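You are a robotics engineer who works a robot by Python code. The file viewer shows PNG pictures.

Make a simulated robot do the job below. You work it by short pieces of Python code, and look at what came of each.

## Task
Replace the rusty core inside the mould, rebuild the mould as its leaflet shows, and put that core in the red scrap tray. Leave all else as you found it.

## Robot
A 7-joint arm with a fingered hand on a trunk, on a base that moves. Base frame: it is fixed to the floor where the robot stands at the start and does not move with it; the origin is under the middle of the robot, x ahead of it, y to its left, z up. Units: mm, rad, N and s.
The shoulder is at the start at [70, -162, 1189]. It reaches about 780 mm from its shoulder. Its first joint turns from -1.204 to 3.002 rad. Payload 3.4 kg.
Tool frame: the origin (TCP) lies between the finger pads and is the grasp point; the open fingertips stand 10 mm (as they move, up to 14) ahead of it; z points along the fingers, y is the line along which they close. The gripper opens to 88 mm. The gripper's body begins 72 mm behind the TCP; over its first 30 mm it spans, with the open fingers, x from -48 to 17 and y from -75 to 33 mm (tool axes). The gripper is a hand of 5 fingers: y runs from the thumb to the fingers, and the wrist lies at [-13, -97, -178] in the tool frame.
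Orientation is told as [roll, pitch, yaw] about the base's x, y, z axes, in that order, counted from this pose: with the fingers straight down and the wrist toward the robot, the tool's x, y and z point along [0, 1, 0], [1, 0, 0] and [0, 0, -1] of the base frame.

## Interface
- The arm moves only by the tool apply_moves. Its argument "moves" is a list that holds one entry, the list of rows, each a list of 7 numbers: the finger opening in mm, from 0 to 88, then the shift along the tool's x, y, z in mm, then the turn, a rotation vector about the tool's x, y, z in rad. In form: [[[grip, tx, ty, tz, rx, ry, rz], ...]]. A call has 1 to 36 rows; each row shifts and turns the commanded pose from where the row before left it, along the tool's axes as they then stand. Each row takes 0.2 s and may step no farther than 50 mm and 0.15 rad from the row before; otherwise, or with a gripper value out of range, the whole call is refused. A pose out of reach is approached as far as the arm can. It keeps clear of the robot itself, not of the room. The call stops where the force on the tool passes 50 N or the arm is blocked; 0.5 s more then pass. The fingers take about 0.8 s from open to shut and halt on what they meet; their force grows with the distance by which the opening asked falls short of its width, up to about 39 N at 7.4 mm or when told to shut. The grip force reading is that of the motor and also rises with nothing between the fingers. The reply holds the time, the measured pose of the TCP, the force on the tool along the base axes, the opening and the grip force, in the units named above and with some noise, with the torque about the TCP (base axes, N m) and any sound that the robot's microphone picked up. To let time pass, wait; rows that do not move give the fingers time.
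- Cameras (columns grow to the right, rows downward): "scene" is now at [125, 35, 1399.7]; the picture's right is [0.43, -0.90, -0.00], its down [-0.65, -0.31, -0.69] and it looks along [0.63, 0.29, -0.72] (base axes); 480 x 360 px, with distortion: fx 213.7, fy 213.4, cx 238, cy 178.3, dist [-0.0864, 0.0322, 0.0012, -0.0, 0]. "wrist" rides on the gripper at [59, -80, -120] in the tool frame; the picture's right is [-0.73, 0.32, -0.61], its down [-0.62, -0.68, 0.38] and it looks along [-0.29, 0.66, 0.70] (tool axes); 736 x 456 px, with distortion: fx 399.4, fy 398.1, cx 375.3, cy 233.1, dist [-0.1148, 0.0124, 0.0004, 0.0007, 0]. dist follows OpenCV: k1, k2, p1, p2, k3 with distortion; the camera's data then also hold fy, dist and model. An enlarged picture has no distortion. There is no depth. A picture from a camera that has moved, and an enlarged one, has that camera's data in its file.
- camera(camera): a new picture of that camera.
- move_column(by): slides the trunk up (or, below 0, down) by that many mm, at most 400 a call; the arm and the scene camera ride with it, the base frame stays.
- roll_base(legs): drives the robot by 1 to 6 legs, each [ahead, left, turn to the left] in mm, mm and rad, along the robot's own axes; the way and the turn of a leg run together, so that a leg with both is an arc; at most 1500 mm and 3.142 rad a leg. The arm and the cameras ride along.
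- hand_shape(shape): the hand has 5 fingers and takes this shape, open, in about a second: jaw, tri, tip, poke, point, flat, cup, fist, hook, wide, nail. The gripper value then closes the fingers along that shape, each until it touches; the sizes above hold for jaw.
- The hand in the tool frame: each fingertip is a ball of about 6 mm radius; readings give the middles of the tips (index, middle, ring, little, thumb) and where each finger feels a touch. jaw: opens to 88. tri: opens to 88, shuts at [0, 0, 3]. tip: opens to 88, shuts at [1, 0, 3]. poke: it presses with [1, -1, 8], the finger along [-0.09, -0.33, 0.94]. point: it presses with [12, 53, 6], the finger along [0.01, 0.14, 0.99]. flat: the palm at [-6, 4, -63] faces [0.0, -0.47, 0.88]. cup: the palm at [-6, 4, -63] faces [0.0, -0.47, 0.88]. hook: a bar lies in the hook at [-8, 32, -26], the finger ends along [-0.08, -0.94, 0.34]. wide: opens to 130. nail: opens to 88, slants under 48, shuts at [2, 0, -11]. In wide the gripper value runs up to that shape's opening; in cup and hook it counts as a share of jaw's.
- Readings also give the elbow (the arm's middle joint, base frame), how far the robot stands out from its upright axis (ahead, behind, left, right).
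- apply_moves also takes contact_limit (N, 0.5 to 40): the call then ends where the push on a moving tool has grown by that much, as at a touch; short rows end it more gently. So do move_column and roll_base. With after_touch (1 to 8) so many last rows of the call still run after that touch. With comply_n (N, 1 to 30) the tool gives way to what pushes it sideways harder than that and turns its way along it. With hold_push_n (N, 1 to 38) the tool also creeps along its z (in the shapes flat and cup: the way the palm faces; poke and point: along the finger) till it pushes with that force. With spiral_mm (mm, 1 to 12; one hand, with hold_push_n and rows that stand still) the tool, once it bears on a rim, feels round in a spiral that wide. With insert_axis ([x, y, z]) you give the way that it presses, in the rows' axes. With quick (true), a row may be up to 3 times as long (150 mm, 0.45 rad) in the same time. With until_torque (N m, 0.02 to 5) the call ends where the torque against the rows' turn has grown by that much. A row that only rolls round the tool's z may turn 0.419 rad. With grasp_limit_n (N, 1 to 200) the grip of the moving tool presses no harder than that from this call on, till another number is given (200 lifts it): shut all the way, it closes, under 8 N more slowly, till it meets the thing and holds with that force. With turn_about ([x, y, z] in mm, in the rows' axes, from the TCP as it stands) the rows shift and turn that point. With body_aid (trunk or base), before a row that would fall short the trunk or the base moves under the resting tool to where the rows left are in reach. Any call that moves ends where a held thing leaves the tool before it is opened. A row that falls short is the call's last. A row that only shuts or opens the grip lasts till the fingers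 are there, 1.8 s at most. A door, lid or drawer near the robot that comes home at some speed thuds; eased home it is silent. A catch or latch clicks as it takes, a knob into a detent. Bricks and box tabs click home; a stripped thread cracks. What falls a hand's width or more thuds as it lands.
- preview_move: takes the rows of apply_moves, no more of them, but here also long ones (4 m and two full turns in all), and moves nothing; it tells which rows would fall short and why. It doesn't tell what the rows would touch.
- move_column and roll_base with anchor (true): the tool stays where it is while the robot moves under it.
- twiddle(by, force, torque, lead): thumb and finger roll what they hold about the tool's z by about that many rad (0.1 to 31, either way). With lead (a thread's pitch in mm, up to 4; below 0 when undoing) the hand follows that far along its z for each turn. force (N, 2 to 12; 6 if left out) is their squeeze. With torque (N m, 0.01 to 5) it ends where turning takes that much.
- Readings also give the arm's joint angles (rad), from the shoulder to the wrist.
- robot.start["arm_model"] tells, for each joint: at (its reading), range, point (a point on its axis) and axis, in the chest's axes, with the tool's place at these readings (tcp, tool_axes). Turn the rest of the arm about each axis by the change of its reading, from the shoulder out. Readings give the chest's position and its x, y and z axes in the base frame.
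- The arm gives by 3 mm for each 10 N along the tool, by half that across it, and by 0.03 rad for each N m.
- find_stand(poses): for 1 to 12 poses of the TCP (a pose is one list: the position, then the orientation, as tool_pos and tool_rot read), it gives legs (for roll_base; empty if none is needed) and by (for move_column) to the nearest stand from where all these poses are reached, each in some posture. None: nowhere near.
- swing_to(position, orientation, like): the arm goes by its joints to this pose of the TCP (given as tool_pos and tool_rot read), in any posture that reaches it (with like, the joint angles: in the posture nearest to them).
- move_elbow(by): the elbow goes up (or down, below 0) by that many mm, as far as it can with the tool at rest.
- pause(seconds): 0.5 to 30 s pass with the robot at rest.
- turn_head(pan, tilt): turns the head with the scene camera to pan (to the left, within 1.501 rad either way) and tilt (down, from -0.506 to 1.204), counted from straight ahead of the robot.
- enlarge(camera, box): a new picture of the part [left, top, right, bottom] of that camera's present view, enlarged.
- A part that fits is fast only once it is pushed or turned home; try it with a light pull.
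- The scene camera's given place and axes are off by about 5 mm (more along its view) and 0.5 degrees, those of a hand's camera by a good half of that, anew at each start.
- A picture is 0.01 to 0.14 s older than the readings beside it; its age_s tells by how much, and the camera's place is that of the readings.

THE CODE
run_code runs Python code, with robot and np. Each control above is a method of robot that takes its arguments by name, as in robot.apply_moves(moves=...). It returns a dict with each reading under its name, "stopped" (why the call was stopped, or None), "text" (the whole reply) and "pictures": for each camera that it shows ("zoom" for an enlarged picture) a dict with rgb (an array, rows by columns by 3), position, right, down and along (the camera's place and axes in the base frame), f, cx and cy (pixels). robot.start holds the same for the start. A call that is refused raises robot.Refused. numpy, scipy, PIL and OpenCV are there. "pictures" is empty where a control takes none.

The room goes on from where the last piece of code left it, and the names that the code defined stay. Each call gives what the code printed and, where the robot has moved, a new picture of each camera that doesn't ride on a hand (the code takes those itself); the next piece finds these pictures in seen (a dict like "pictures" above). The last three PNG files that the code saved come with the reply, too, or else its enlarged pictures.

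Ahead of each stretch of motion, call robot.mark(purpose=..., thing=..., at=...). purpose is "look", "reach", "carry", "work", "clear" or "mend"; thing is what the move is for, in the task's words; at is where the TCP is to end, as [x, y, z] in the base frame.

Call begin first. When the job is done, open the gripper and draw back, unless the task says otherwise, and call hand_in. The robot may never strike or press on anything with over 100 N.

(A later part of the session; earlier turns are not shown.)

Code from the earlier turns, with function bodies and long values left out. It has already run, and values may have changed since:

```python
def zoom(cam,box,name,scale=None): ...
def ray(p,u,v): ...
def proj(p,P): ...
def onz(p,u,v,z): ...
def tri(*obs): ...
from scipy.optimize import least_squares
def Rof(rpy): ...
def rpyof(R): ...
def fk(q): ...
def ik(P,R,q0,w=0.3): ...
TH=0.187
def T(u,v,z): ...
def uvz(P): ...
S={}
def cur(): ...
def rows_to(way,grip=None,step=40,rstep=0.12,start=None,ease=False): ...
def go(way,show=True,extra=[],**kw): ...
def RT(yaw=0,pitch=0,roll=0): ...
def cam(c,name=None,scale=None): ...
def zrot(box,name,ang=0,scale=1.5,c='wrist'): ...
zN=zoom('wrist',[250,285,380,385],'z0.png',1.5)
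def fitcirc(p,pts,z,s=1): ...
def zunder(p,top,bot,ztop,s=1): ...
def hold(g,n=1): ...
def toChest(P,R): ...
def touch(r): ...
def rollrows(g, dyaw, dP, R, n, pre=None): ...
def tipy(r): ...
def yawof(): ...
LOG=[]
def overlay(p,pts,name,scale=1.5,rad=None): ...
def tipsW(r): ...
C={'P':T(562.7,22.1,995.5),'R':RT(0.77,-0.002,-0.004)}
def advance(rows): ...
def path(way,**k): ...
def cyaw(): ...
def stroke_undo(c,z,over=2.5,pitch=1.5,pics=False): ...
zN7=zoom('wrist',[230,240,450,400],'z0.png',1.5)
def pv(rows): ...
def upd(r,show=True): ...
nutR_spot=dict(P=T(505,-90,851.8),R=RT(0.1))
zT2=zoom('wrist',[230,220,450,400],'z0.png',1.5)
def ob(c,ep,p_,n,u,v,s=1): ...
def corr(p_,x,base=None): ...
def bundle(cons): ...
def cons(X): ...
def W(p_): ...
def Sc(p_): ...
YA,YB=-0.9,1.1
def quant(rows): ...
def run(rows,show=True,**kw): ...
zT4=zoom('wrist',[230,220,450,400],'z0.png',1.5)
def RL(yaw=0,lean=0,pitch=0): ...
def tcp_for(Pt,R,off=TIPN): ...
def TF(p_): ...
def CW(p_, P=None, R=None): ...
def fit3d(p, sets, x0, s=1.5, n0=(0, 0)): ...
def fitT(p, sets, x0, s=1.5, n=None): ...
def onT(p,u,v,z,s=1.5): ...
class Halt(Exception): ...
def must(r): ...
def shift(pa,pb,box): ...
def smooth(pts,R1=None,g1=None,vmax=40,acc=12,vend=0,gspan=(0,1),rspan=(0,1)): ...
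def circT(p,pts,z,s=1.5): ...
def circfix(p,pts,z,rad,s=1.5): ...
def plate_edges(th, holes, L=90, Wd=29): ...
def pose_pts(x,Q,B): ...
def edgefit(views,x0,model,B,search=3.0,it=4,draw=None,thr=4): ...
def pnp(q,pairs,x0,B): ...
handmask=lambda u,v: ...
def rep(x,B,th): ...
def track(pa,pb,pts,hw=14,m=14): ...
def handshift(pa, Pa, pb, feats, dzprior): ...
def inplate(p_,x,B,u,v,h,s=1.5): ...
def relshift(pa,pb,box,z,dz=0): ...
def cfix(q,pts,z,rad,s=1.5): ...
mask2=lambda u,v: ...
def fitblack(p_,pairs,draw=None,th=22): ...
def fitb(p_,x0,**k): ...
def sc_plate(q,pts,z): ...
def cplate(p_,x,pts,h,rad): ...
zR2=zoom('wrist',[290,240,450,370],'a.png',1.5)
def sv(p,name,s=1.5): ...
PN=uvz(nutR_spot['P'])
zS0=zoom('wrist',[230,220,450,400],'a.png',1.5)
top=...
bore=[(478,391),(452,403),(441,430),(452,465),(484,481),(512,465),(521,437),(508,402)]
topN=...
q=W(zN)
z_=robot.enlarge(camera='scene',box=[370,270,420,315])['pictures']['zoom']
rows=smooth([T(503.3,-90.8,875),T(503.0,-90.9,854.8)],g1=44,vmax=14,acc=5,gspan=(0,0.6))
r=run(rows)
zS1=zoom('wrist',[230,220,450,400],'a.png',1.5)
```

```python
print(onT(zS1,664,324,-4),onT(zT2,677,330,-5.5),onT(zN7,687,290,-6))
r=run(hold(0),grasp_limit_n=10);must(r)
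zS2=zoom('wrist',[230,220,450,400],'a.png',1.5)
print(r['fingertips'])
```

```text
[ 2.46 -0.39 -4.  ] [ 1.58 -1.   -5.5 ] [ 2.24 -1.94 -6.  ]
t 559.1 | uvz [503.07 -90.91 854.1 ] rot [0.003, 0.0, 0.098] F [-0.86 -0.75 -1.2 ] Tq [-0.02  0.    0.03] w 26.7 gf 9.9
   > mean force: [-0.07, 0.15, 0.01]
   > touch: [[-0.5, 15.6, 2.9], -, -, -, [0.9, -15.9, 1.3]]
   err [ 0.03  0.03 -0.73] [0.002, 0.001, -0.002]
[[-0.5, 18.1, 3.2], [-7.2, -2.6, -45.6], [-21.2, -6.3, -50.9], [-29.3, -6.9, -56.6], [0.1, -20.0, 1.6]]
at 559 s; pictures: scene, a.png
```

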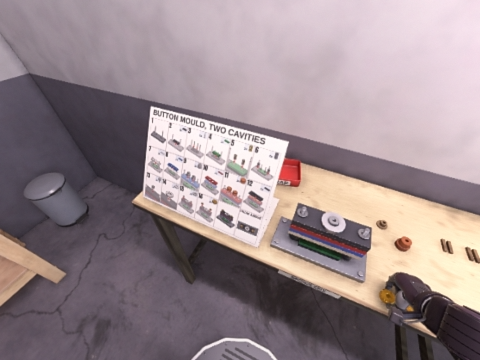

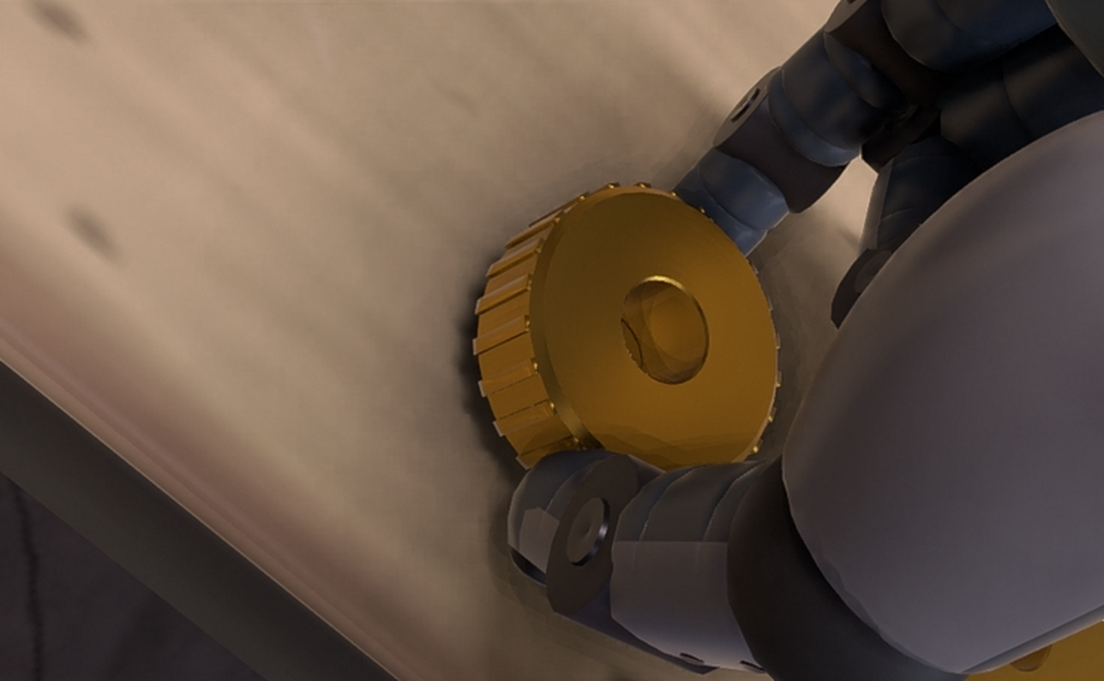

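```python
robot.mark(purpose='carry',thing='right knurled nut onto its stud',at=T(565.3,16.2,1009).tolist())
rows=smooth([T(503.3,-90.8,872),T(510,-80,960),T(535,-35,1020),T(560,8,1022),T(565.3,16.2,1010)],R1=RT(0.77),vmax=35,acc=7,rspan=(0.1,0.9))
print(len(rows),pv(rows))
r=run(rows+hold(0,1));must(r)
zS3=zoom('wrist',[230,240,450,400],'a.png',1.5)
zS3s=zoom('scene',[345,210,390,250],'b.png',2)
```

```text
every row is in reach
12 True
t 561.9 | uvz [ 566.38   16.69 1011.  ] rot [0.003, 0.0, 0.768] F [ 0.31  0.55 -0.4 ] Tq [0.01 0.02 0.  ] w 25.9 gf 10.1
   > touch: [[-1.4, 15.0, 2.8], -, -, -, [0.3, -15.0, 1.8]]
   err [1.07 0.51 1.  ] [0.001, 0.003, -0.002]
at 562 s; pictures: scene, a.png, b.png
```

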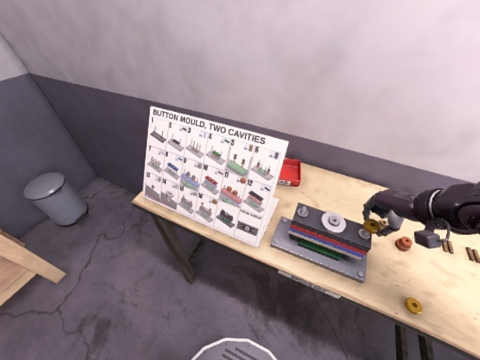

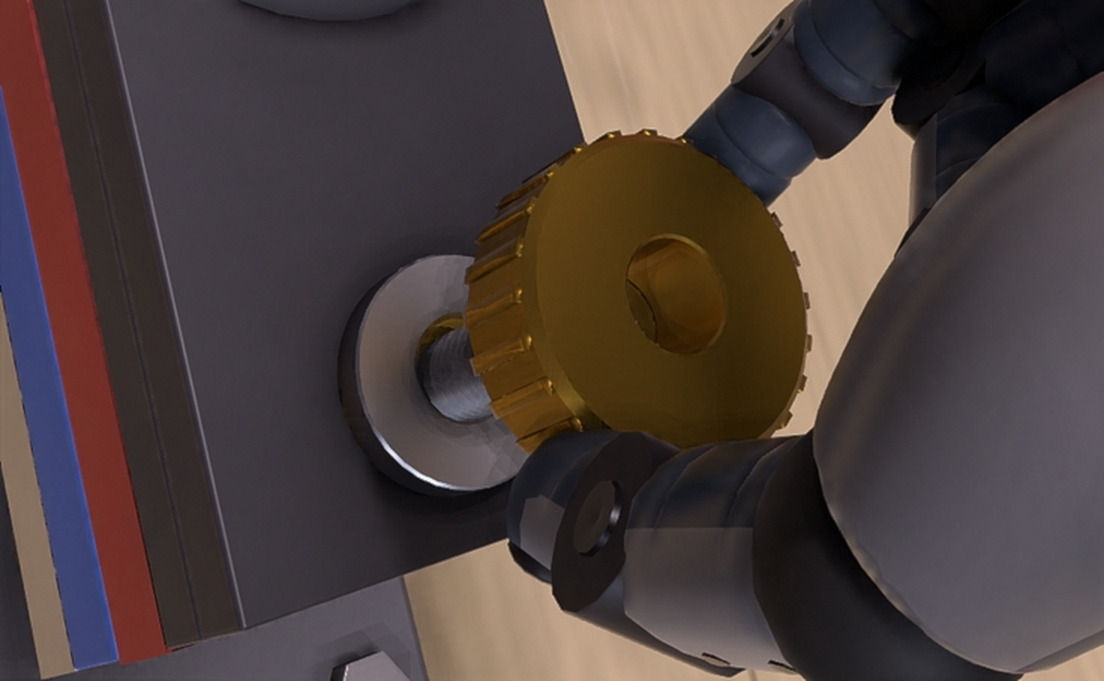

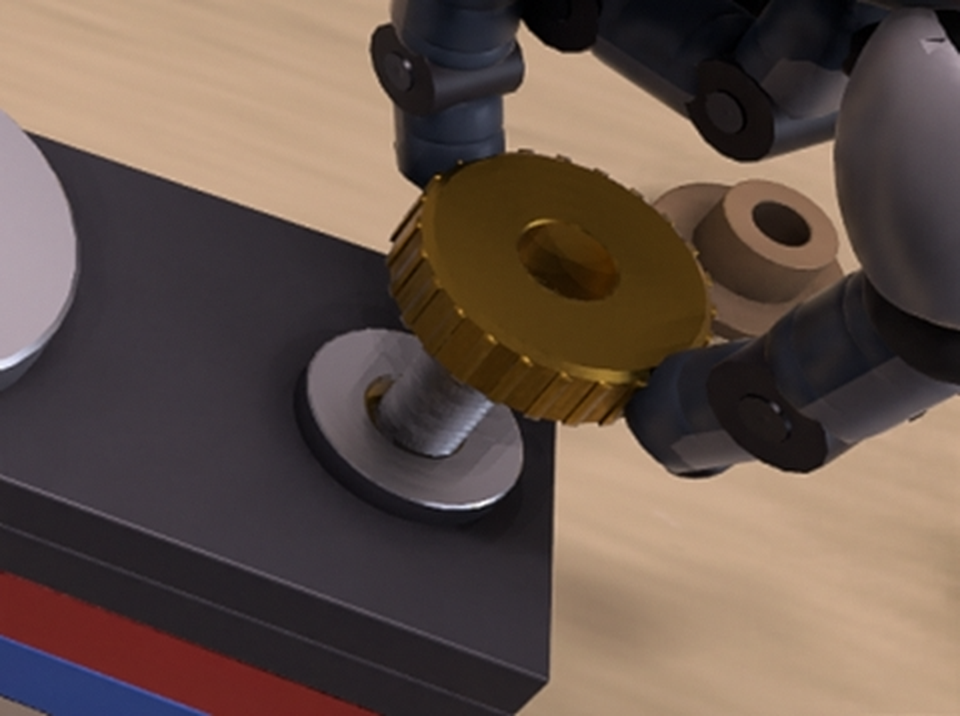

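```python
bore=[(668,235),(636,250),(626,285),(642,330),(685,354),(716,338),(725,300),(706,255)]
topS=[(620,138),(565,170),(540,230),(541,300),(570,375),(760,430),(800,370),(806,310),(785,225),(735,165),(680,141)]
print('fit',fitT(zS3,[(topS,15.0,0),(bore,5.45,0)],[2,0,-4]))
print('bore',circT(zS3,bore,-4),circT(zS3,topS,-4))
wash=[(450,255),(395,274),(365,315),(356,365),(370,425),(405,470),(460,490),(510,478)]
zt=1011-973.5
print('washer',circT(zS3,wash,zt))
stud=[(437,338),(425,355),(422,375),(430,400),(448,417),(475,422)]
Q=np.array([onT(zS3,u,v,zt)[:2] for u,v in stud]);print(least_squares(lambda c:np.linalg.norm(Q-c,axis=1)-5,[2,0]).x)
wash7=[(460,279),(405,298),(375,338),(366,388),(380,447),(415,492),(470,512)]
print('ref washer',circT(zN7,wash7,40.5),'ref bore',onT(zN7,687,290,-5))
print('corner',onT(zS3,243,628,1011-969.5),onT(zN7,247,638,1014-969.5))
q=Sc(zS3s)
print(uvz(onz(q,568/2,259/2,1015)),uvz(onz(q,415/2,417/2,973.5)),uvz(onz(q,422/2,414/2,973.5)))
```

```text
fit (array([ 1.99, -1.22, -3.92,  0.03, -0.03]), 0.273)
bore (array([ 2.04, -1.61]), np.float64(11.2)) (array([ 1.97, -0.96]), np.float64(30.47))
washer (array([1.74, 0.83]), np.float64(25.76))
[1.33 0.27]
ref washer (array([-1.55,  0.72]), np.float64(25.83)) ref bore [ 1.72 -1.27 -5.  ]
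corner [  8.51 -32.61  41.5 ] [  6.66 -32.33  44.5 ]
[ 564.88   16.97 1015.  ] [566.61  17.68 973.5 ] [567.47  16.88 973.5 ]
at 562 s; pictures: none, as the robot has not moved
```

```python
r=run(path([(T(566.6,16.6,1006),None,0,4),(T(566.6,16.6,999),None,0,2.5),(T(566.6,16.6,988),None,0,2.5)]),contact_limit=2.5)
zS4=zoom('wrist',[290,240,450,370],'a.png',1.5)
print(uvz(C['P']),uvz(np.array(r['tool_pos'])))
```

```text
t 564.4 | uvz [567.41  17.31 994.3 ] rot [0.003, 0.0, 0.768] F [-1.28  0.75 -1.  ] Tq [-0.03 -0.    0.  ] w 25.4 gf 9.7
   > touch: [[-1.1, 14.2, 2.8], -, -, -, [0.4, -16.9, 2.3]]
   > stopped in row 10: the force on the tool changed by as much as was asked; the commanded pose now lies on the row's line, as far along as the tool got
   C [566.59  16.6  994.32]
[566.59  16.6  994.32] [567.41  17.31 994.3 ]
at 564 s; pictures: scene, a.png
```

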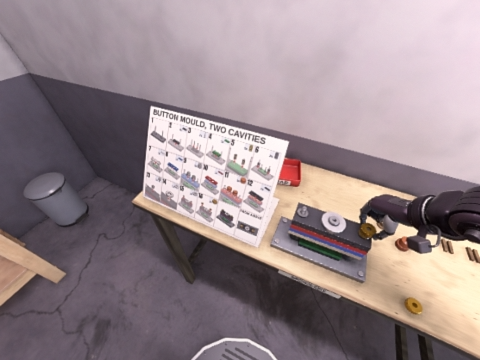

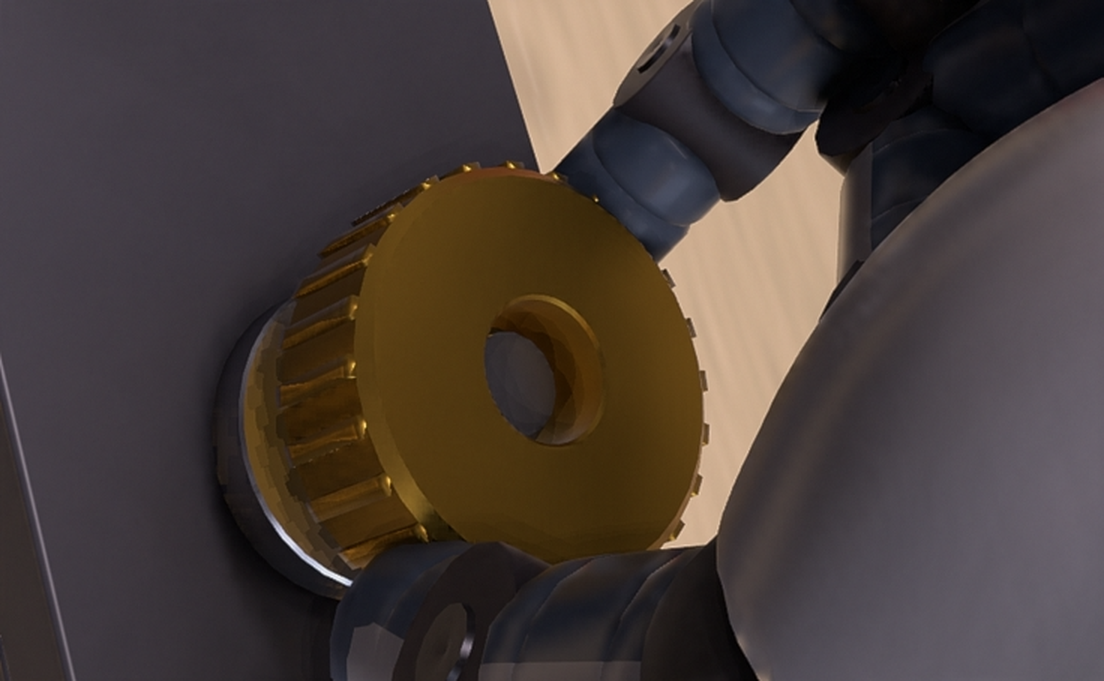

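```python
r=robot.pause(seconds=0.8);print(r['text'][:420]);print(uvz(np.array(r['contact_force'])))
bore4=[(535,296),(498,315),(485,355),(500,410),(555,446),(595,425),(607,375),(582,318)]
print(circT(zS4,bore4,-4))
top4=[(500,333),(530,342),(550,372),(554,405),(540,432),(487,345)]
for z in (1,2,3,4): 
    Q=np.array([onT(zS4,u,v,z)[:2] for u,v in top4]);print(z,circT(zS4,top4,z))
```

```text
time_s: 565.2
tool_pos: [554.3, 122.5, 994.3]
tool_rot: [0.003, 0.0, 0.955]
contact_force: [-0.7, 1.3, -0.9]
mean force: [-1.03, 0.49, -0.34]
torque: [-0.02, 0.0, -0.02]
width: 25.4
gripper_force: 9.9
shape: tip
fingertips: [[-0.5, 18.1, 3.2], [-7.2, -2.2, -49.5], [-20.7, -3.6, -55.2], [-30.8, -4.6, -59.1], [-0.2, -21.1, 1.3]]
touch: [[-0.5, 14.1, 2.5], -, -, -, [0.4, -17.0, 2.1]]
joint angles: [1.754, 1.03, -1.866, 
[-0.45  1.41 -0.9 ]
(array([ 1.88, -1.64]), np.float64(11.13))
1 (array([ 1.39, -1.25]), np.float64(7.74))
2 (array([ 0.89, -0.61]), np.float64(7.8))
3 (array([0.39, 0.03]), np.float64(7.86))
4 (array([-0.1 ,  0.67]), np.float64(7.93))
at 565 s; pictures: scene
```

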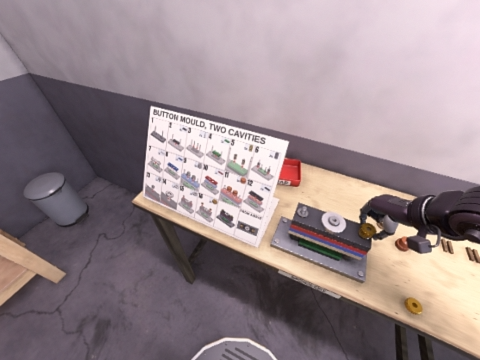

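```python
r=run(path([(T(565.8,17.0,993),None,0,2),(T(565.8,17.0,988),None,0,1.2)]),contact_limit=3.0)
r=robot.pause(seconds=0.6);print(r['mean force'],r['fingertips'],r.get('touch'))
zS5=zoom('wrist',[290,240,450,370],'a.png',1.5)
print(uvz(C['P']),uvz(np.array(r['tool_pos'])))
```

```text
t 566.3 | uvz [567.25  17.55 994.2 ] rot [0.003, 0.0, 0.768] F [0.17 0.37 0.2 ] Tq [-0.01  0.03  0.02] w 25.4 gf 9.9
   > touch: [[-1.0, 13.9, 3.1], -, -, -, [0.2, -16.8, 1.8]]
   > stopped in row 3: the force on the tool changed by as much as was asked; the commanded pose now lies on the row's line, as far along as the tool got
   C [566.59  16.6  994.32]
[-0.14, -0.01, 0.01] [[-0.5, 18.1, 3.2], [-7.2, -2.2, -49.5], [-20.7, -3.6, -55.2], [-30.8, -4.6, -59.1], [-1.4, -21.3, 2.8]] [[-1.2, 14.3, 3.0], None, None, None, [-1.0, -16.9, 3.1]]
[566.59  16.6  994.32] [567.25  17.55 994.2 ]
at 567 s; pictures: scene, a.png
```

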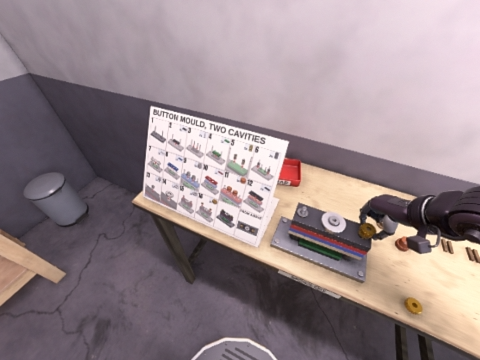

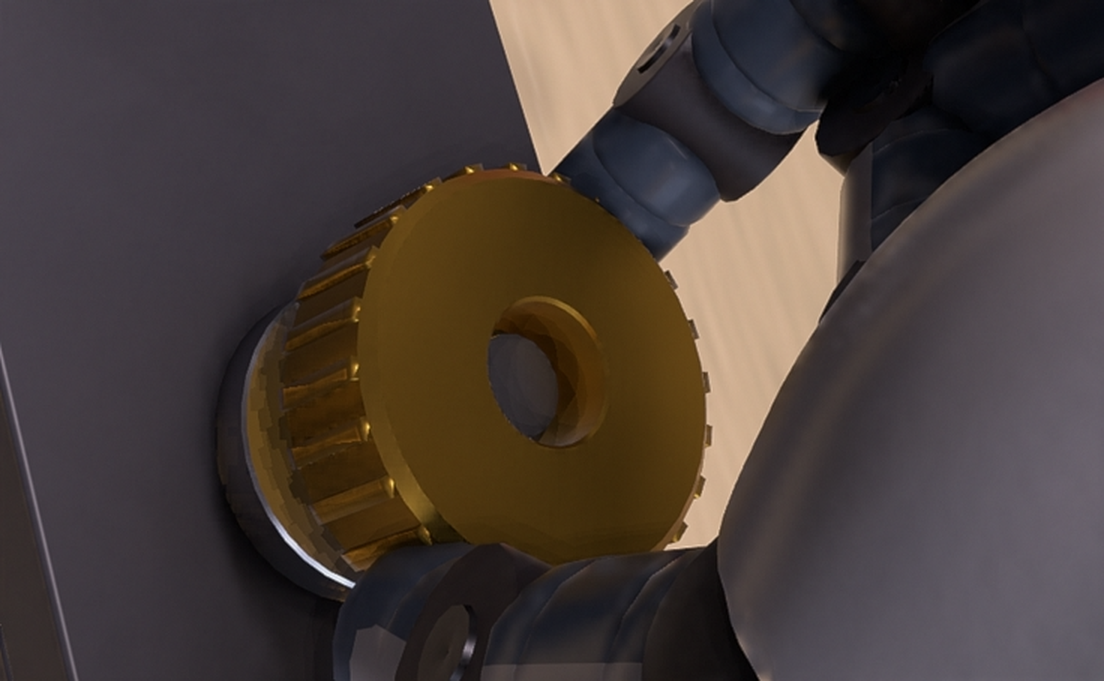

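```python
print(YA,YB,len(LOG))
for a,pa,rr,pb in LOG:
    out=[]
    for x in (a,rr):
        P=uvz(np.array(x['tool_pos']));yw=x['tool_rot'][2]-TH;t=x.get('touch')
        if t and t[0] and t[4]:
            m=(np.array(t[0])+np.array(t[4]))/2
        else: m=np.full(3,np.nan)
        out.append((np.round(P,1).tolist(),round(yw,2),np.round(m,1).tolist()))
    print(out,np.round(uvz(np.array(rr['mean force'])),1))
```

```text
-0.9 1.1 17
[([564.7, 17.5, 990.7], -1.55, [0.0, -0.0, 2.6]), ([565.0, 16.9, 991.7], 0.77, [-0.8, -0.5, 3.2])] [ 2.8  0.1 -3.6]
[([562.9, 17.6, 993.0], -1.55, [1.2, 0.7, 3.5]), ([563.8, 15.4, 993.2], 0.76, [0.2, 0.6, 2.8])] [ 5.7 -5.9 -3. ]
[([562.1, 22.1, 992.4], -1.54, [0.0, 4.5, 2.4]), ([561.5, 18.9, 995.6], 0.78, [-0.9, 0.1, 3.0])] [-1.8 -4.8 -2.9]
[([564.6, 17.3, 991.1], -1.54, [0.5, 0.1, 2.6]), ([564.2, 16.8, 993.0], 0.77, [0.0, 0.7, 2.6])] [ 0.  -1.2 -5.7]
[([564.6, 16.6, 991.8], -1.54, [-0.1, -0.5, 2.2]), ([563.6, 18.5, 995.7], 0.77, [-1.0, 0.4, 3.0])] [ 0.6 -0.7 -0.9]
[([565.7, 160.6, 985.9], -0.91, [-0.3, -1.1, 2.7]), ([564.5, 159.4, 986.4], 1.1, [0.1, -0.5, 3.6])] [0.8 1.6 1.6]
[([562.6, 162.6, 987.6], -0.9, [0.6, 1.1, 2.8]), ([564.4, 160.9, 986.6], 1.1, [0.0, 0.9, 2.4])] [1.3 0.1 1.4]
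[([563.7, 160.0, 985.1], -0.89, [0.9, -0.4, 2.0]), ([565.5, 160.7, 986.1], 1.1, [-0.6, 0.5, 2.7])] [1.8 0.1 1. ]
[([564.3, 159.8, 986.5], -0.9, [-0.3, 0.9, 2.6]), ([565.3, 161.0, 986.4], 1.1, [-0.8, 0.0, 3.0])] [2.5 0.3 0.7]
[([563.6, 160.8, 985.8], -0.89, [0.6, -0.0, 2.2]), ([564.9, 160.9, 986.8], 1.1, [-0.5, 0.4, 2.9])] [3.8 0.5 0.2]
[([562.2, 161.7, 986.8], -0.9, [1.2, 1.2, 3.4]), ([564.6, 160.6, 986.4], 1.11, [-0.3, 0.9, 2.8])] [ 2.9 -2.4  0.8]
[([563.6, 161.7, 986.5], -0.89, [0.6, 1.1, 2.7]), ([565.2, 160.4, 986.9], 1.11, [0.2, 1.0, 3.2])] [ 0.7 -0.4  0.2]
[([564.8, 160.8, 986.7], -0.89, [0.0, 0.8, 2.8]), ([565.2, 160.9, 987.0], 1.11, [-0.4, 0.7, 2.3])] [ 2.6 -0.7  0.1]
[([564.7, 160.8, 985.4], -0.89, [-0.2, 0.8, 1.8]), ([565.0, 162.3, 988.6], 1.11, [-0.4, 0.3, 3.0])] [ 1.  -0.2 -7.5]
[([563.0, 161.4, 986.7], -0.89, [0.2, 0.7, 2.2]), ([566.2, 161.7, 989.1], 1.11, [1.0, -0.2, 2.2])] [ 3.8 -0.3 -3.1]
[([563.7, 160.3, 987.2], -0.89, [0.8, -0.4, 2.5]), ([564.5, 162.0, 989.1], 1.11, [-0.6, 0.8, 2.0])] [ 2.8  0.6 -1.8]
[([563.7, 161.2, 988.4], -0.89, [-0.0, 0.9, 2.5]), ([564.4, 160.3, 991.6], 1.11, [-0.6, 0.0, 2.8])] [ 0.9  0.2 -0.4]
at 567 s; pictures: none, as the robot has not moved
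```

```python
YA,YB=-1.55,0.77
LOG2=[]
def turn_in(dP,n=11,g=0,**kw):
    r=run(rollrows(g,YA-cyaw(),dP,C['R'],n)+hold(g,2),False,**kw)
    P=uvz(np.array(r['tool_pos']));t=r.get('touch')
    m=np.round((np.array(t[0])+np.array(t[4]))/2,1).tolist() if t and t[0] and t[4] else t
    print(' B t',r['time_s'],np.round(P,1),'err',np.round(uvz(np.array(r['tool_pos'])-C['P']),1),'yaw',round(r['tool_rot'][2]-TH,3),'mid',m,'F',np.round(uvz(np.array(r.get('mean force',r['contact_force']))),1),'Tq',r['torque'],r['stopped'], r.get('sound'))
    return r
robot.mark(purpose='work',thing='right knurled nut, screwed on',at=T(565,17,987).tolist())
r=turn_in(T(564.8,16.3,992.7)-C['P'])
zS6=zoom('wrist',[290,240,450,370],'a.png',1.5)
print(r['text'][:600])
```

```text
B t 569.7 [562.4  15.8 993.2] err [-2.4 -0.5  0.5] yaw -1.55 mid [-0.5, -0.5, 2.2] F [-2.6  0.5  2.5] Tq [-0.03, -0.02, 0.04] None None
time_s: 569.7
tool_pos: [549.7, 120.1, 993.2]
tool_rot: [0.006, -0.008, -1.363]
contact_force: [-1.9, -0.1, 3.3]
mean force: [-2.63, 0.06, 2.53]
torque: [-0.03, -0.02, 0.04]
width: 24.3
gripper_force: 10.4
shape: tip
fingertips: [[-0.2, 18.1, 4.4], [-7.2, -2.2, -49.5], [-20.7, -3.6, -55.2], [-30.8, -4.6, -59.1], [0.2, -19.9, 1.7]]
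touch: [[-1.1, 15.1, 2.5], -, -, -, [0.1, -16.2, 2.0]]
joint angles: [2.159, 0.169, -2.459, 1.817, -1.272, 1.401, -0.318]
elbow: [446.3, 28.1, 1342.8]
joints allow a turn about the tool's z of: [0.349, -2.094]
trunk travel left (down, up): [-676.0, 264.0]
robot x, y,
at 570 s; pictures: scene, a.png
```

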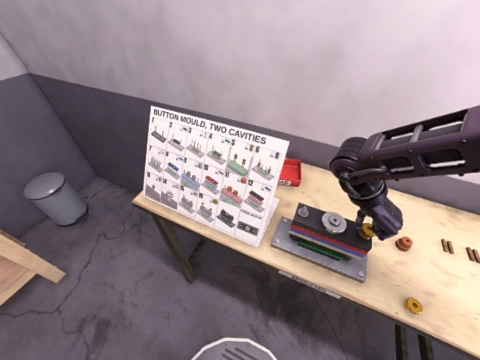

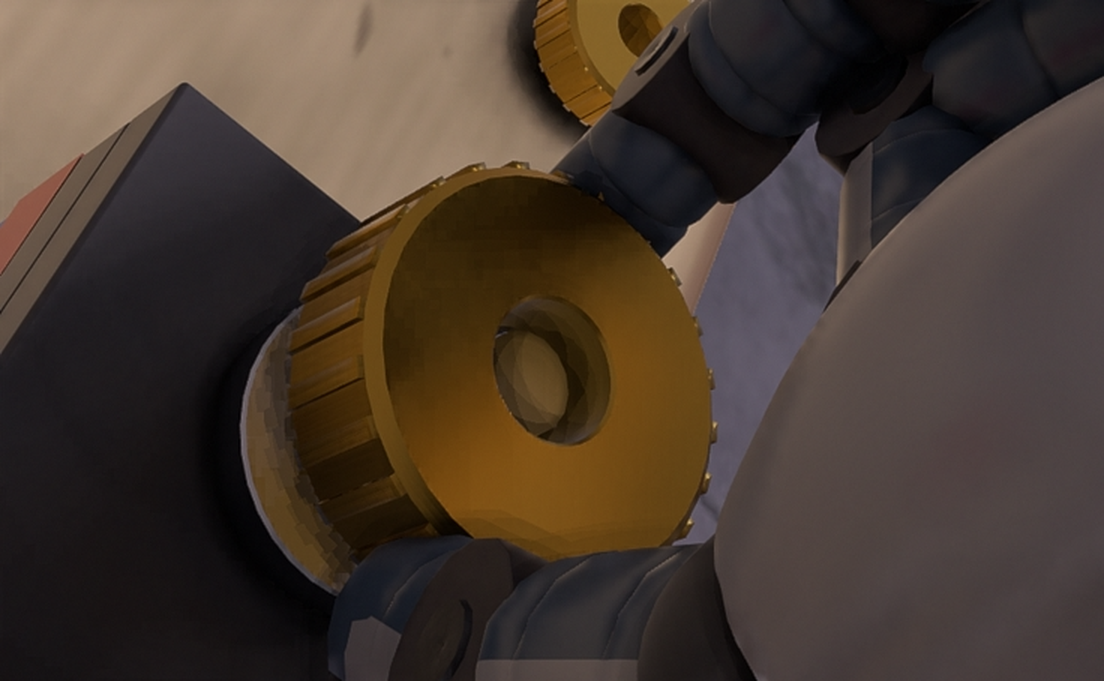

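```python
def stroke_do(cB,cA,z,dz=0.9,lim=10,pics=True,**kw):
    a=run(hold(42)+rollrows(42,YB-cyaw(),T(cB[0],cB[1],z)-C['P'],C['R'],9)+hold(0),False,grasp_limit_n=lim)
    P=uvz(np.array(a['tool_pos']));t=a.get('touch')
    m=np.round((np.array(t[0])+np.array(t[4]))/2,1).tolist() if t and t[0] and t[4] else t
    print('A',np.round(P,1),'err',np.round(uvz(np.array(a['tool_pos'])-C['P']),1),'mid',m,'F',np.round(uvz(np.array(a['contact_force'])),1),a['stopped'])
    pa=robot.enlarge(camera='wrist',box=[290,240,450,370])['pictures']['zoom'] if pics else None
    must(a)
    r=turn_in(T(cA[0],cA[1],z-dz)-C['P'],**kw)
    pb=robot.enlarge(camera='wrist',box=[290,240,450,370])['pictures']['zoom'] if pics else None
    LOG2.append((a,pa,r,pb))
    return r
z=993.0
for k in range(2):
    r=stroke_do((565.5,16.0),(564.2,16.8),z);must(r);z-=0.55
sv(LOG2[0][1],'a.png');sv(LOG2[1][1],'b.png');sv(LOG2[1][3],'c.png')
```

```text
A [565.7  18.  991.5] err [ 0.2  2.1 -1.5] mid [-0.2, -1.3, 2.8] F [ 0.4  0.7 -0.1] None
 B t 577.4 [563.4  16.9 990.5] err [-0.8  0.  -1.6] yaw -1.55 mid [-0.1, -0.7, 2.6] F [-1.3 -1.5  1.5] Tq [-0.01, 0.0, 0.01] None None
A [564.9  16.4 991.4] err [-0.7  0.4 -1. ] mid [0.7, 0.2, 2.4] F [-0.1  0.3 -0.5] None
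 B t 585.1 [563.9  15.4 990. ] err [-0.3 -1.4 -1.5] yaw -1.547 mid [0.8, -1.2, 2.2] F [-2.   0.8  1. ] Tq [-0.03, -0.01, 0.01] None None
at 585 s; pictures: scene, a.png, b.png, c.png
```

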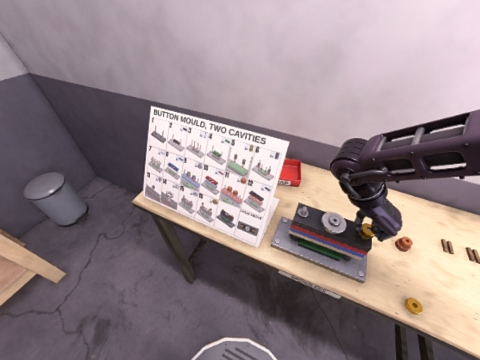

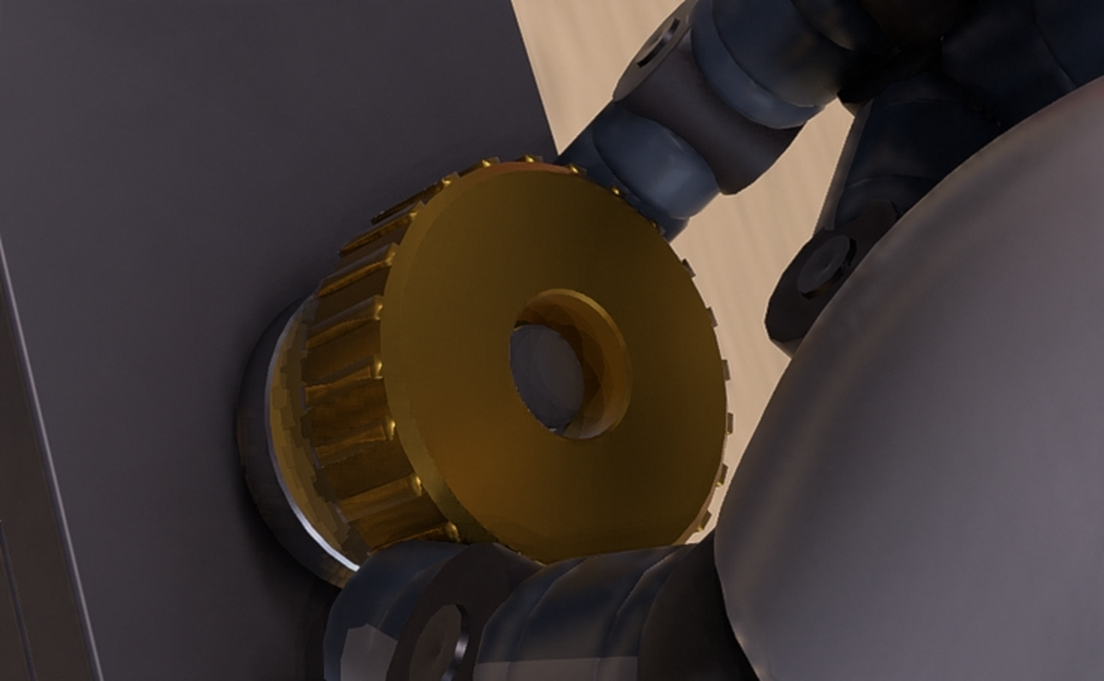

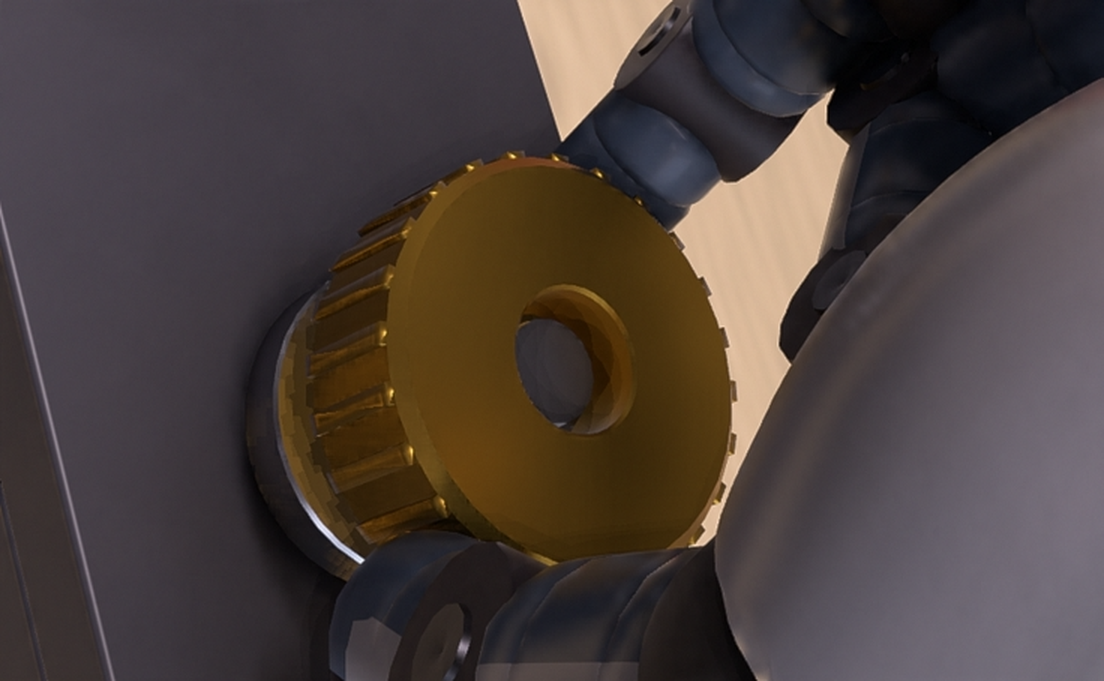

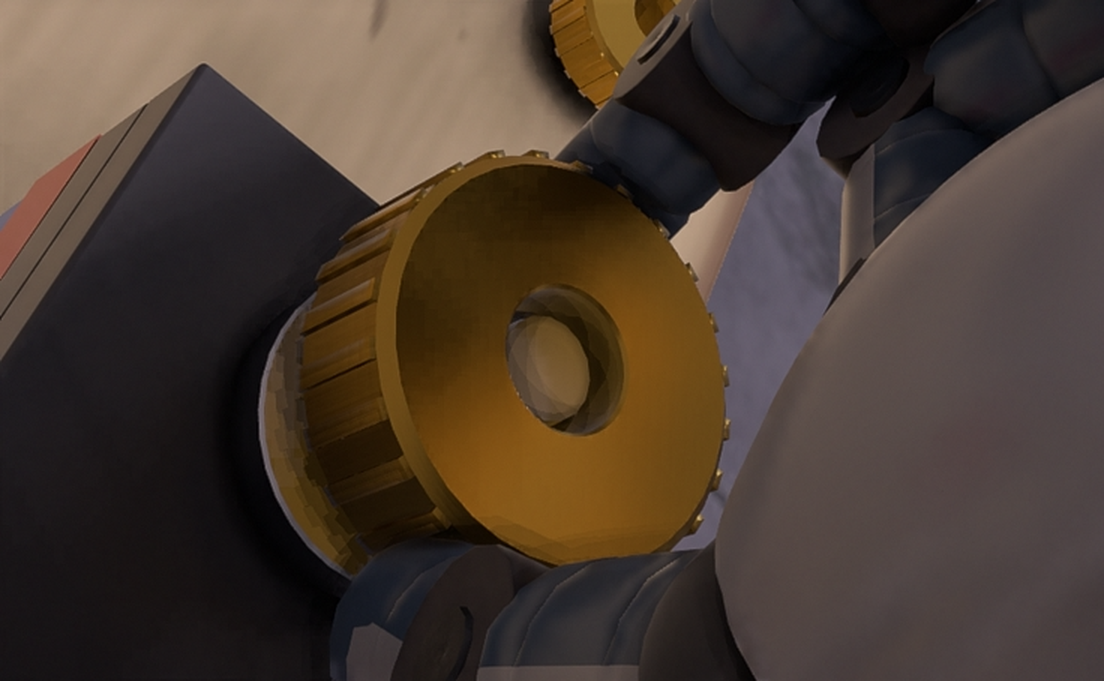

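```python
z+=0.6
for k in range(6):
    r=stroke_do((565.5,16.0),(563.6,17.2),z,dz=0.7,until_torque=0.15);z-=0.55
    if r['stopped']: break
sv(LOG2[-1][1],'b.png');sv(LOG2[-1][3],'c.png')
print(len(LOG2),z)
```

```text
A [565.9  16.1 992.2] err [ 0.4  0.1 -0.3] mid [0.0, -0.9, 3.2] F [1.3 1.5 0.4] None
 B t 592.5 [563.4  16.  991.1] err [-0.2 -1.2 -0.7] yaw -1.553 mid [1.6, -0.8, 2.4] F [-1.5 -1.8  0.6] Tq [-0.03, 0.03, 0.02] None None
A [565.9  16.4 989.6] err [ 0.5  0.4 -2.3] mid [0.6, -0.4, 2.8] F [ 1.  -0.6 -0.7] None
 B t 599.9 [563.6  17.3 990.1] err [ 0.   0.1 -1.1] yaw -1.551 mid [0.8, -0.7, 2.2] F [-1.  -0.3  0. ] Tq [-0.03, -0.01, 0.04] None None
A [565.9  16.2 989.9] err [ 0.4  0.2 -1.5] mid [0.8, -0.5, 2.4] F [ 0.9 -0.1  0.2] None
 B t 606.8 [563.   16.9 989.3] err [-0.7 -0.2 -1.4] yaw -1.545 mid [1.4, -0.4, 2.6] F [-3.6 -0.5  1.4] Tq [0.0, 0.0, 0.0] None None
A [566.4  16.2 990.1] err [ 0.9  0.2 -0.7] mid [-0.2, -0.5, 2.4] F [ 1.6  2.4 -0.1] None
 B t 614.3 [562.7  17.1 988.9] err [-0.9 -0.1 -1.2] yaw -1.549 mid [-0.5, -0.5, 2.4] F [-1.6 -2.   1. ] Tq [-0.02, 0.01, 0.04] None None
A [564.8  16.3 987.6] err [-0.8  0.3 -2.7] mid [0.7, -0.2, 2.3] F [0.9 0.2 0.1] None
 B t 621.7 [562.2  16.2 988.9] err [-1.4 -1.  -0.7] yaw -1.551 mid [1.4, -0.3, 2.8] F [-0.8  0.1  0.2] Tq [0.02, 0.04, 0.0] None None
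A [565.9  15.5 989.5] err [ 0.5 -0.6 -0.2] mid [0.6, 1.1, 3.0] F [ 0.4 -1.4  0.5] None
 B t 629.8 [561.5  18.5 988.3] err [-2.1  1.3 -0.7] yaw -1.55 mid [1.9, 1.7, 3.0] F [-3.  -0.1  3. ] Tq [0.02, 0.01, 0.03] None None
8 989.2000000000004
at 630 s; pictures: scene, b.png, c.png
```

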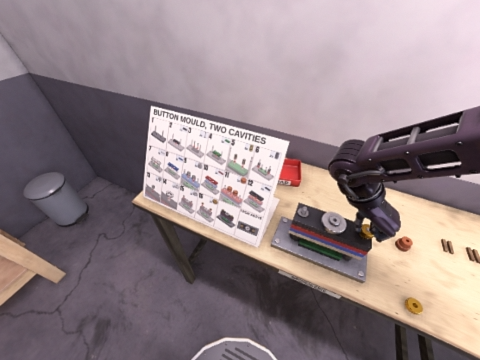

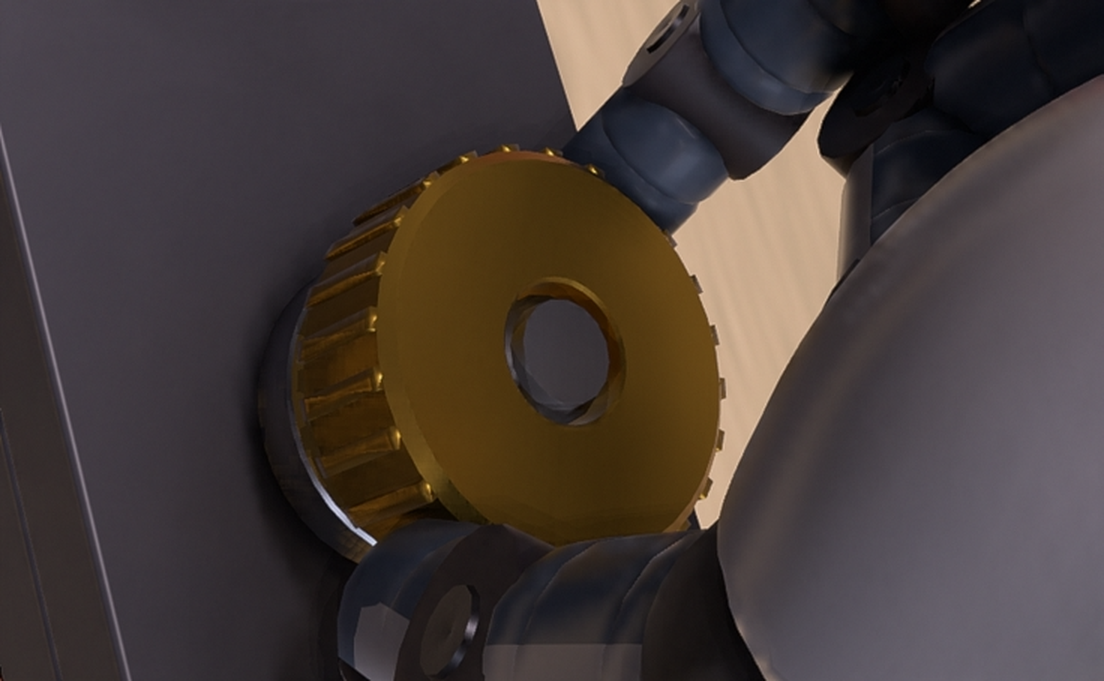

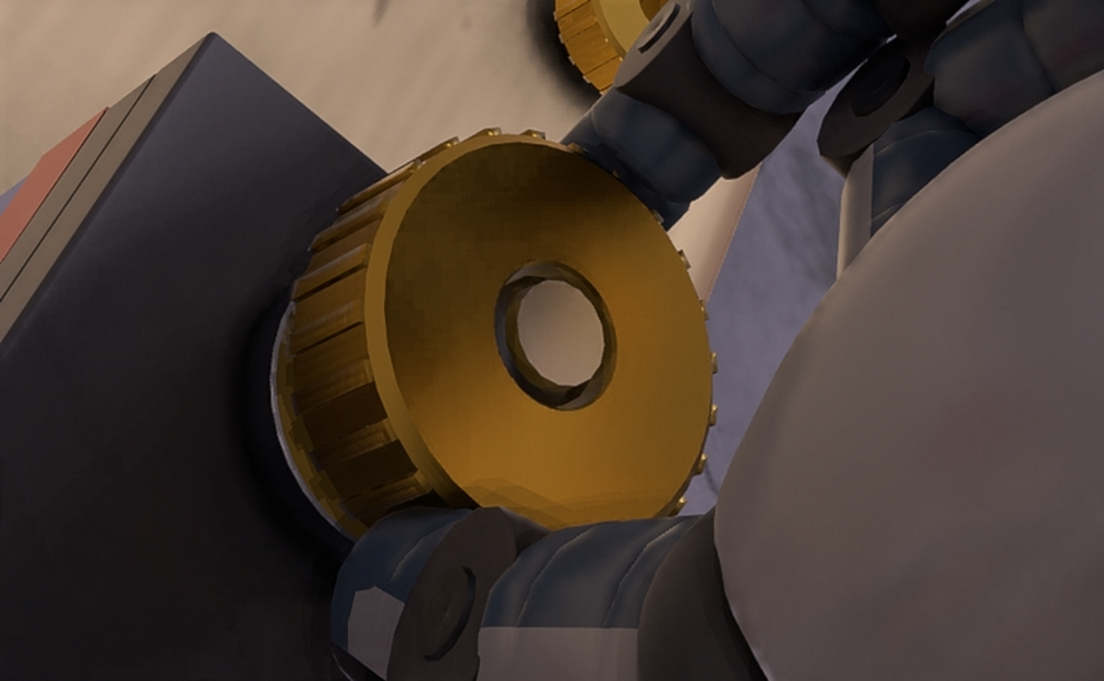

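```python
for k in range(3):
    r=stroke_do((565.5,16.0),(563.4,17.0),z,dz=0.6,lim=14,until_torque=0.15);z-=0.55
    if r['stopped'] or abs(r['torque'][2])>0.1: break
sv(LOG2[-1][1],'b.png');sv(LOG2[-1][3],'c.png')
print(len(LOG2),z);print(r['text'])
```

```text
A [565.4  14.2 986.7] err [-0.1 -1.7 -2.5] mid [0.2, 0.9, 2.6] F [-0.1  0.3  0.6] None
 B t 637.2 [561.9  17.4 986.3] err [-1.5  0.5 -2.3] yaw -1.555 mid [0.4, 0.8, 3.6] F [-1.7 -0.8  0.4] Tq [0.0, -0.01, 0.02] None None
A [565.9  15.8 986.3] err [ 0.4 -0.3 -2.3] mid [0.9, -0.1, 2.6] F [ 1.4 -1.5  0.8] None
 B t 644.9 [562.5  18.9 986.2] err [-0.9  1.9 -1.8] yaw -1.554 mid [0.9, 0.7, 2.2] F [-1.  -1.2 -0.1] Tq [0.01, 0.0, 0.03] None None
A [563.   16.3 986.3] err [-2.4  0.3 -1.8] mid [-0.4, 0.4, 2.7] F [1.1 0.8 0.3] None
 B t 651.5 [562.6  16.3 986.1] err [-1.7 -0.3 -1.7] yaw -0.481 mid [0.0, 0.8, 2.4] F [0.8 0.6 0.3] Tq [0.01, -0.03, 0.22] stopped in row 7: the torque grew by the amount asked; the commanded pose is now the measured one None
11 987.5500000000005
time_s: 651.5
tool_pos: [549.8, 120.6, 986.1]
tool_rot: [0.0, -0.004, -0.294]
contact_force: [0.7, 0.7, 0.3]
torque: [0.01, -0.03, 0.22]
width: 25.2
gripper_force: 13.8
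shape: tip
fingertips: [[1.7, 18.8, 2.1], [-7.7, -1.9, -49.3], [-20.4, -3.8, -55.2], [-30.8, -4.8, -58.5], [-2.5, -19.4, 2.8]]
touch: [[1.0, 16.5, 2.8], -, -, -, [-0.9, -14.9, 2.0]]
joint angles: [2.042, 0.578, -2.241, 2.225, -2.079, 1.363, -0.935]
elbow: [449.9, -89.1, 1297.3]
joints allow a turn about the tool's z of: [1.396, -1.222]
trunk travel left (down, up): [-676.0, 264.0]
robot x, y, heading: [79.0, 156.5, 0.193]
stands out: [500.0, 261.0, 261.0, 387.0]
chest position: [77.8, 153.5, 1188.5]
chest axes: [[0.9811, 0.1937, -0.0009], [-0.1937, 0.9811, 0.0018], [0.0012, -0.0016, 1.0]]
head pan, tilt: [0.44, 0.805]
stopped in row 7: the torque grew by the amount asked; the commanded pose is now the measured one
at 651 s; pictures: scene, b.png, c.png
```

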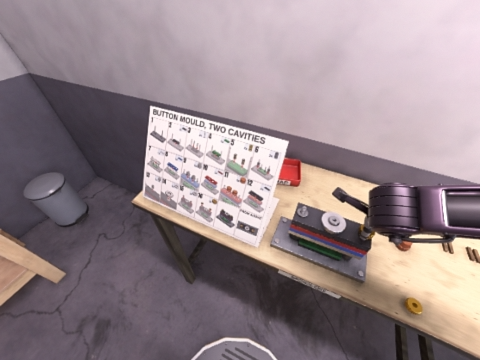

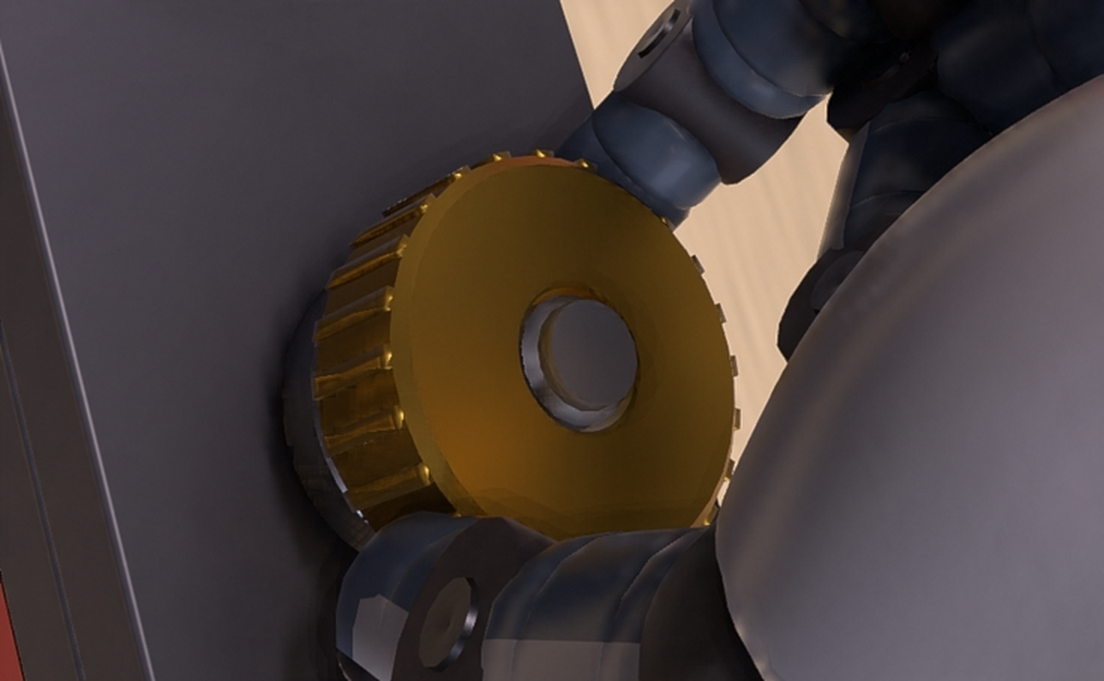

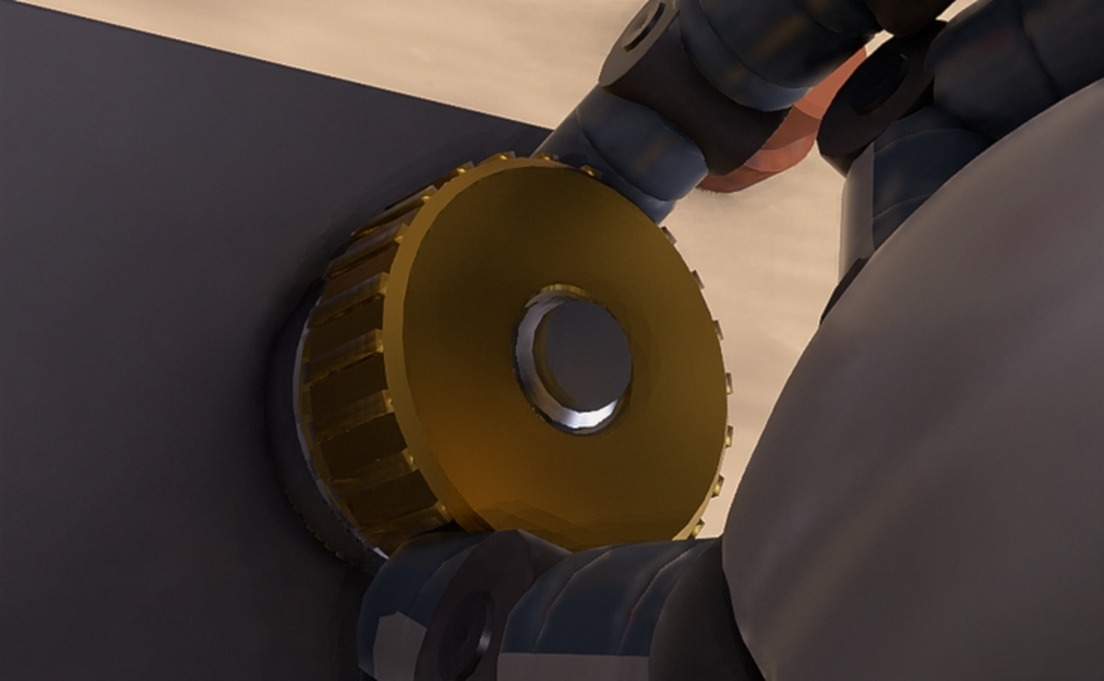

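```python
def prot(p,b,f,zb,s=1.5):
    # height of stud flat centre over bore centre
    B=onT(p,*b,zb,s)
    zs=np.linspace(zb-4,zb+8,241);d=[np.linalg.norm(onT(p,*f,zz,s)[:2]-B[:2]) for zz in zs]
    return round(zb-zs[int(np.argmin(d))],2),round(min(d),2)
print('orig',prot(zN,(585.5,294),(599,290),40),'now',prot(LOG2[-1][3],(573,360),(589,354),-4))
C['P']=np.array(r['tool_pos'],float);C['R']=RT(r['tool_rot'][2]-TH)
r=run(hold(0,2)+[[0,0,0,0,0,0,0.03]]*8,grasp_limit_n=22,until_torque=0.15)
print(r['torque'],r['tool_rot'],r['fingertips'],r['text'][-260:])
zS7=zoom('wrist',[290,240,450,370],'a.png',1.5)
```

```text
orig (np.float64(1.8), np.float64(0.11)) now (np.float64(1.9), np.float64(0.04))
t 653.8 | uvz [562.17  15.96 985.7 ] rot [0.0, -0.005, -0.724] F [-3.72 -6.22  0.9 ] Tq [-0.03 -0.05  0.25] w 22.3 gf 22.2
   > touch: [[-0.4, 16.1, 2.6], -, -, -, [-0.6, -15.0, 1.5]]
   err [-0.47 -0.32 -0.4 ] [-0.003, -0.004, -0.003]
[-0.02, -0.05, 0.25] [0.0, -0.005, -0.537] [[-1.6, 18.4, 2.3], [-7.7, -1.9, -49.3], [-20.4, -3.8, -55.2], [-30.8, -4.8, -58.5], [-1.9, -18.3, 2.1]] , up): [-676.0, 264.0]
robot x, y, heading: [79.0, 156.6, 0.193]
stands out: [493.0, 261.0, 261.0, 337.0]
chest position: [76.3, 153.6, 1190.3]
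chest axes: [[0.9811, 0.1937, 0.0], [-0.1937, 0.9811, 0.0023], [0.0004, -0.0023, 1.0]]
head pan, tilt: [0.44, 0.805]
at 654 s; pictures: scene, a.png
```

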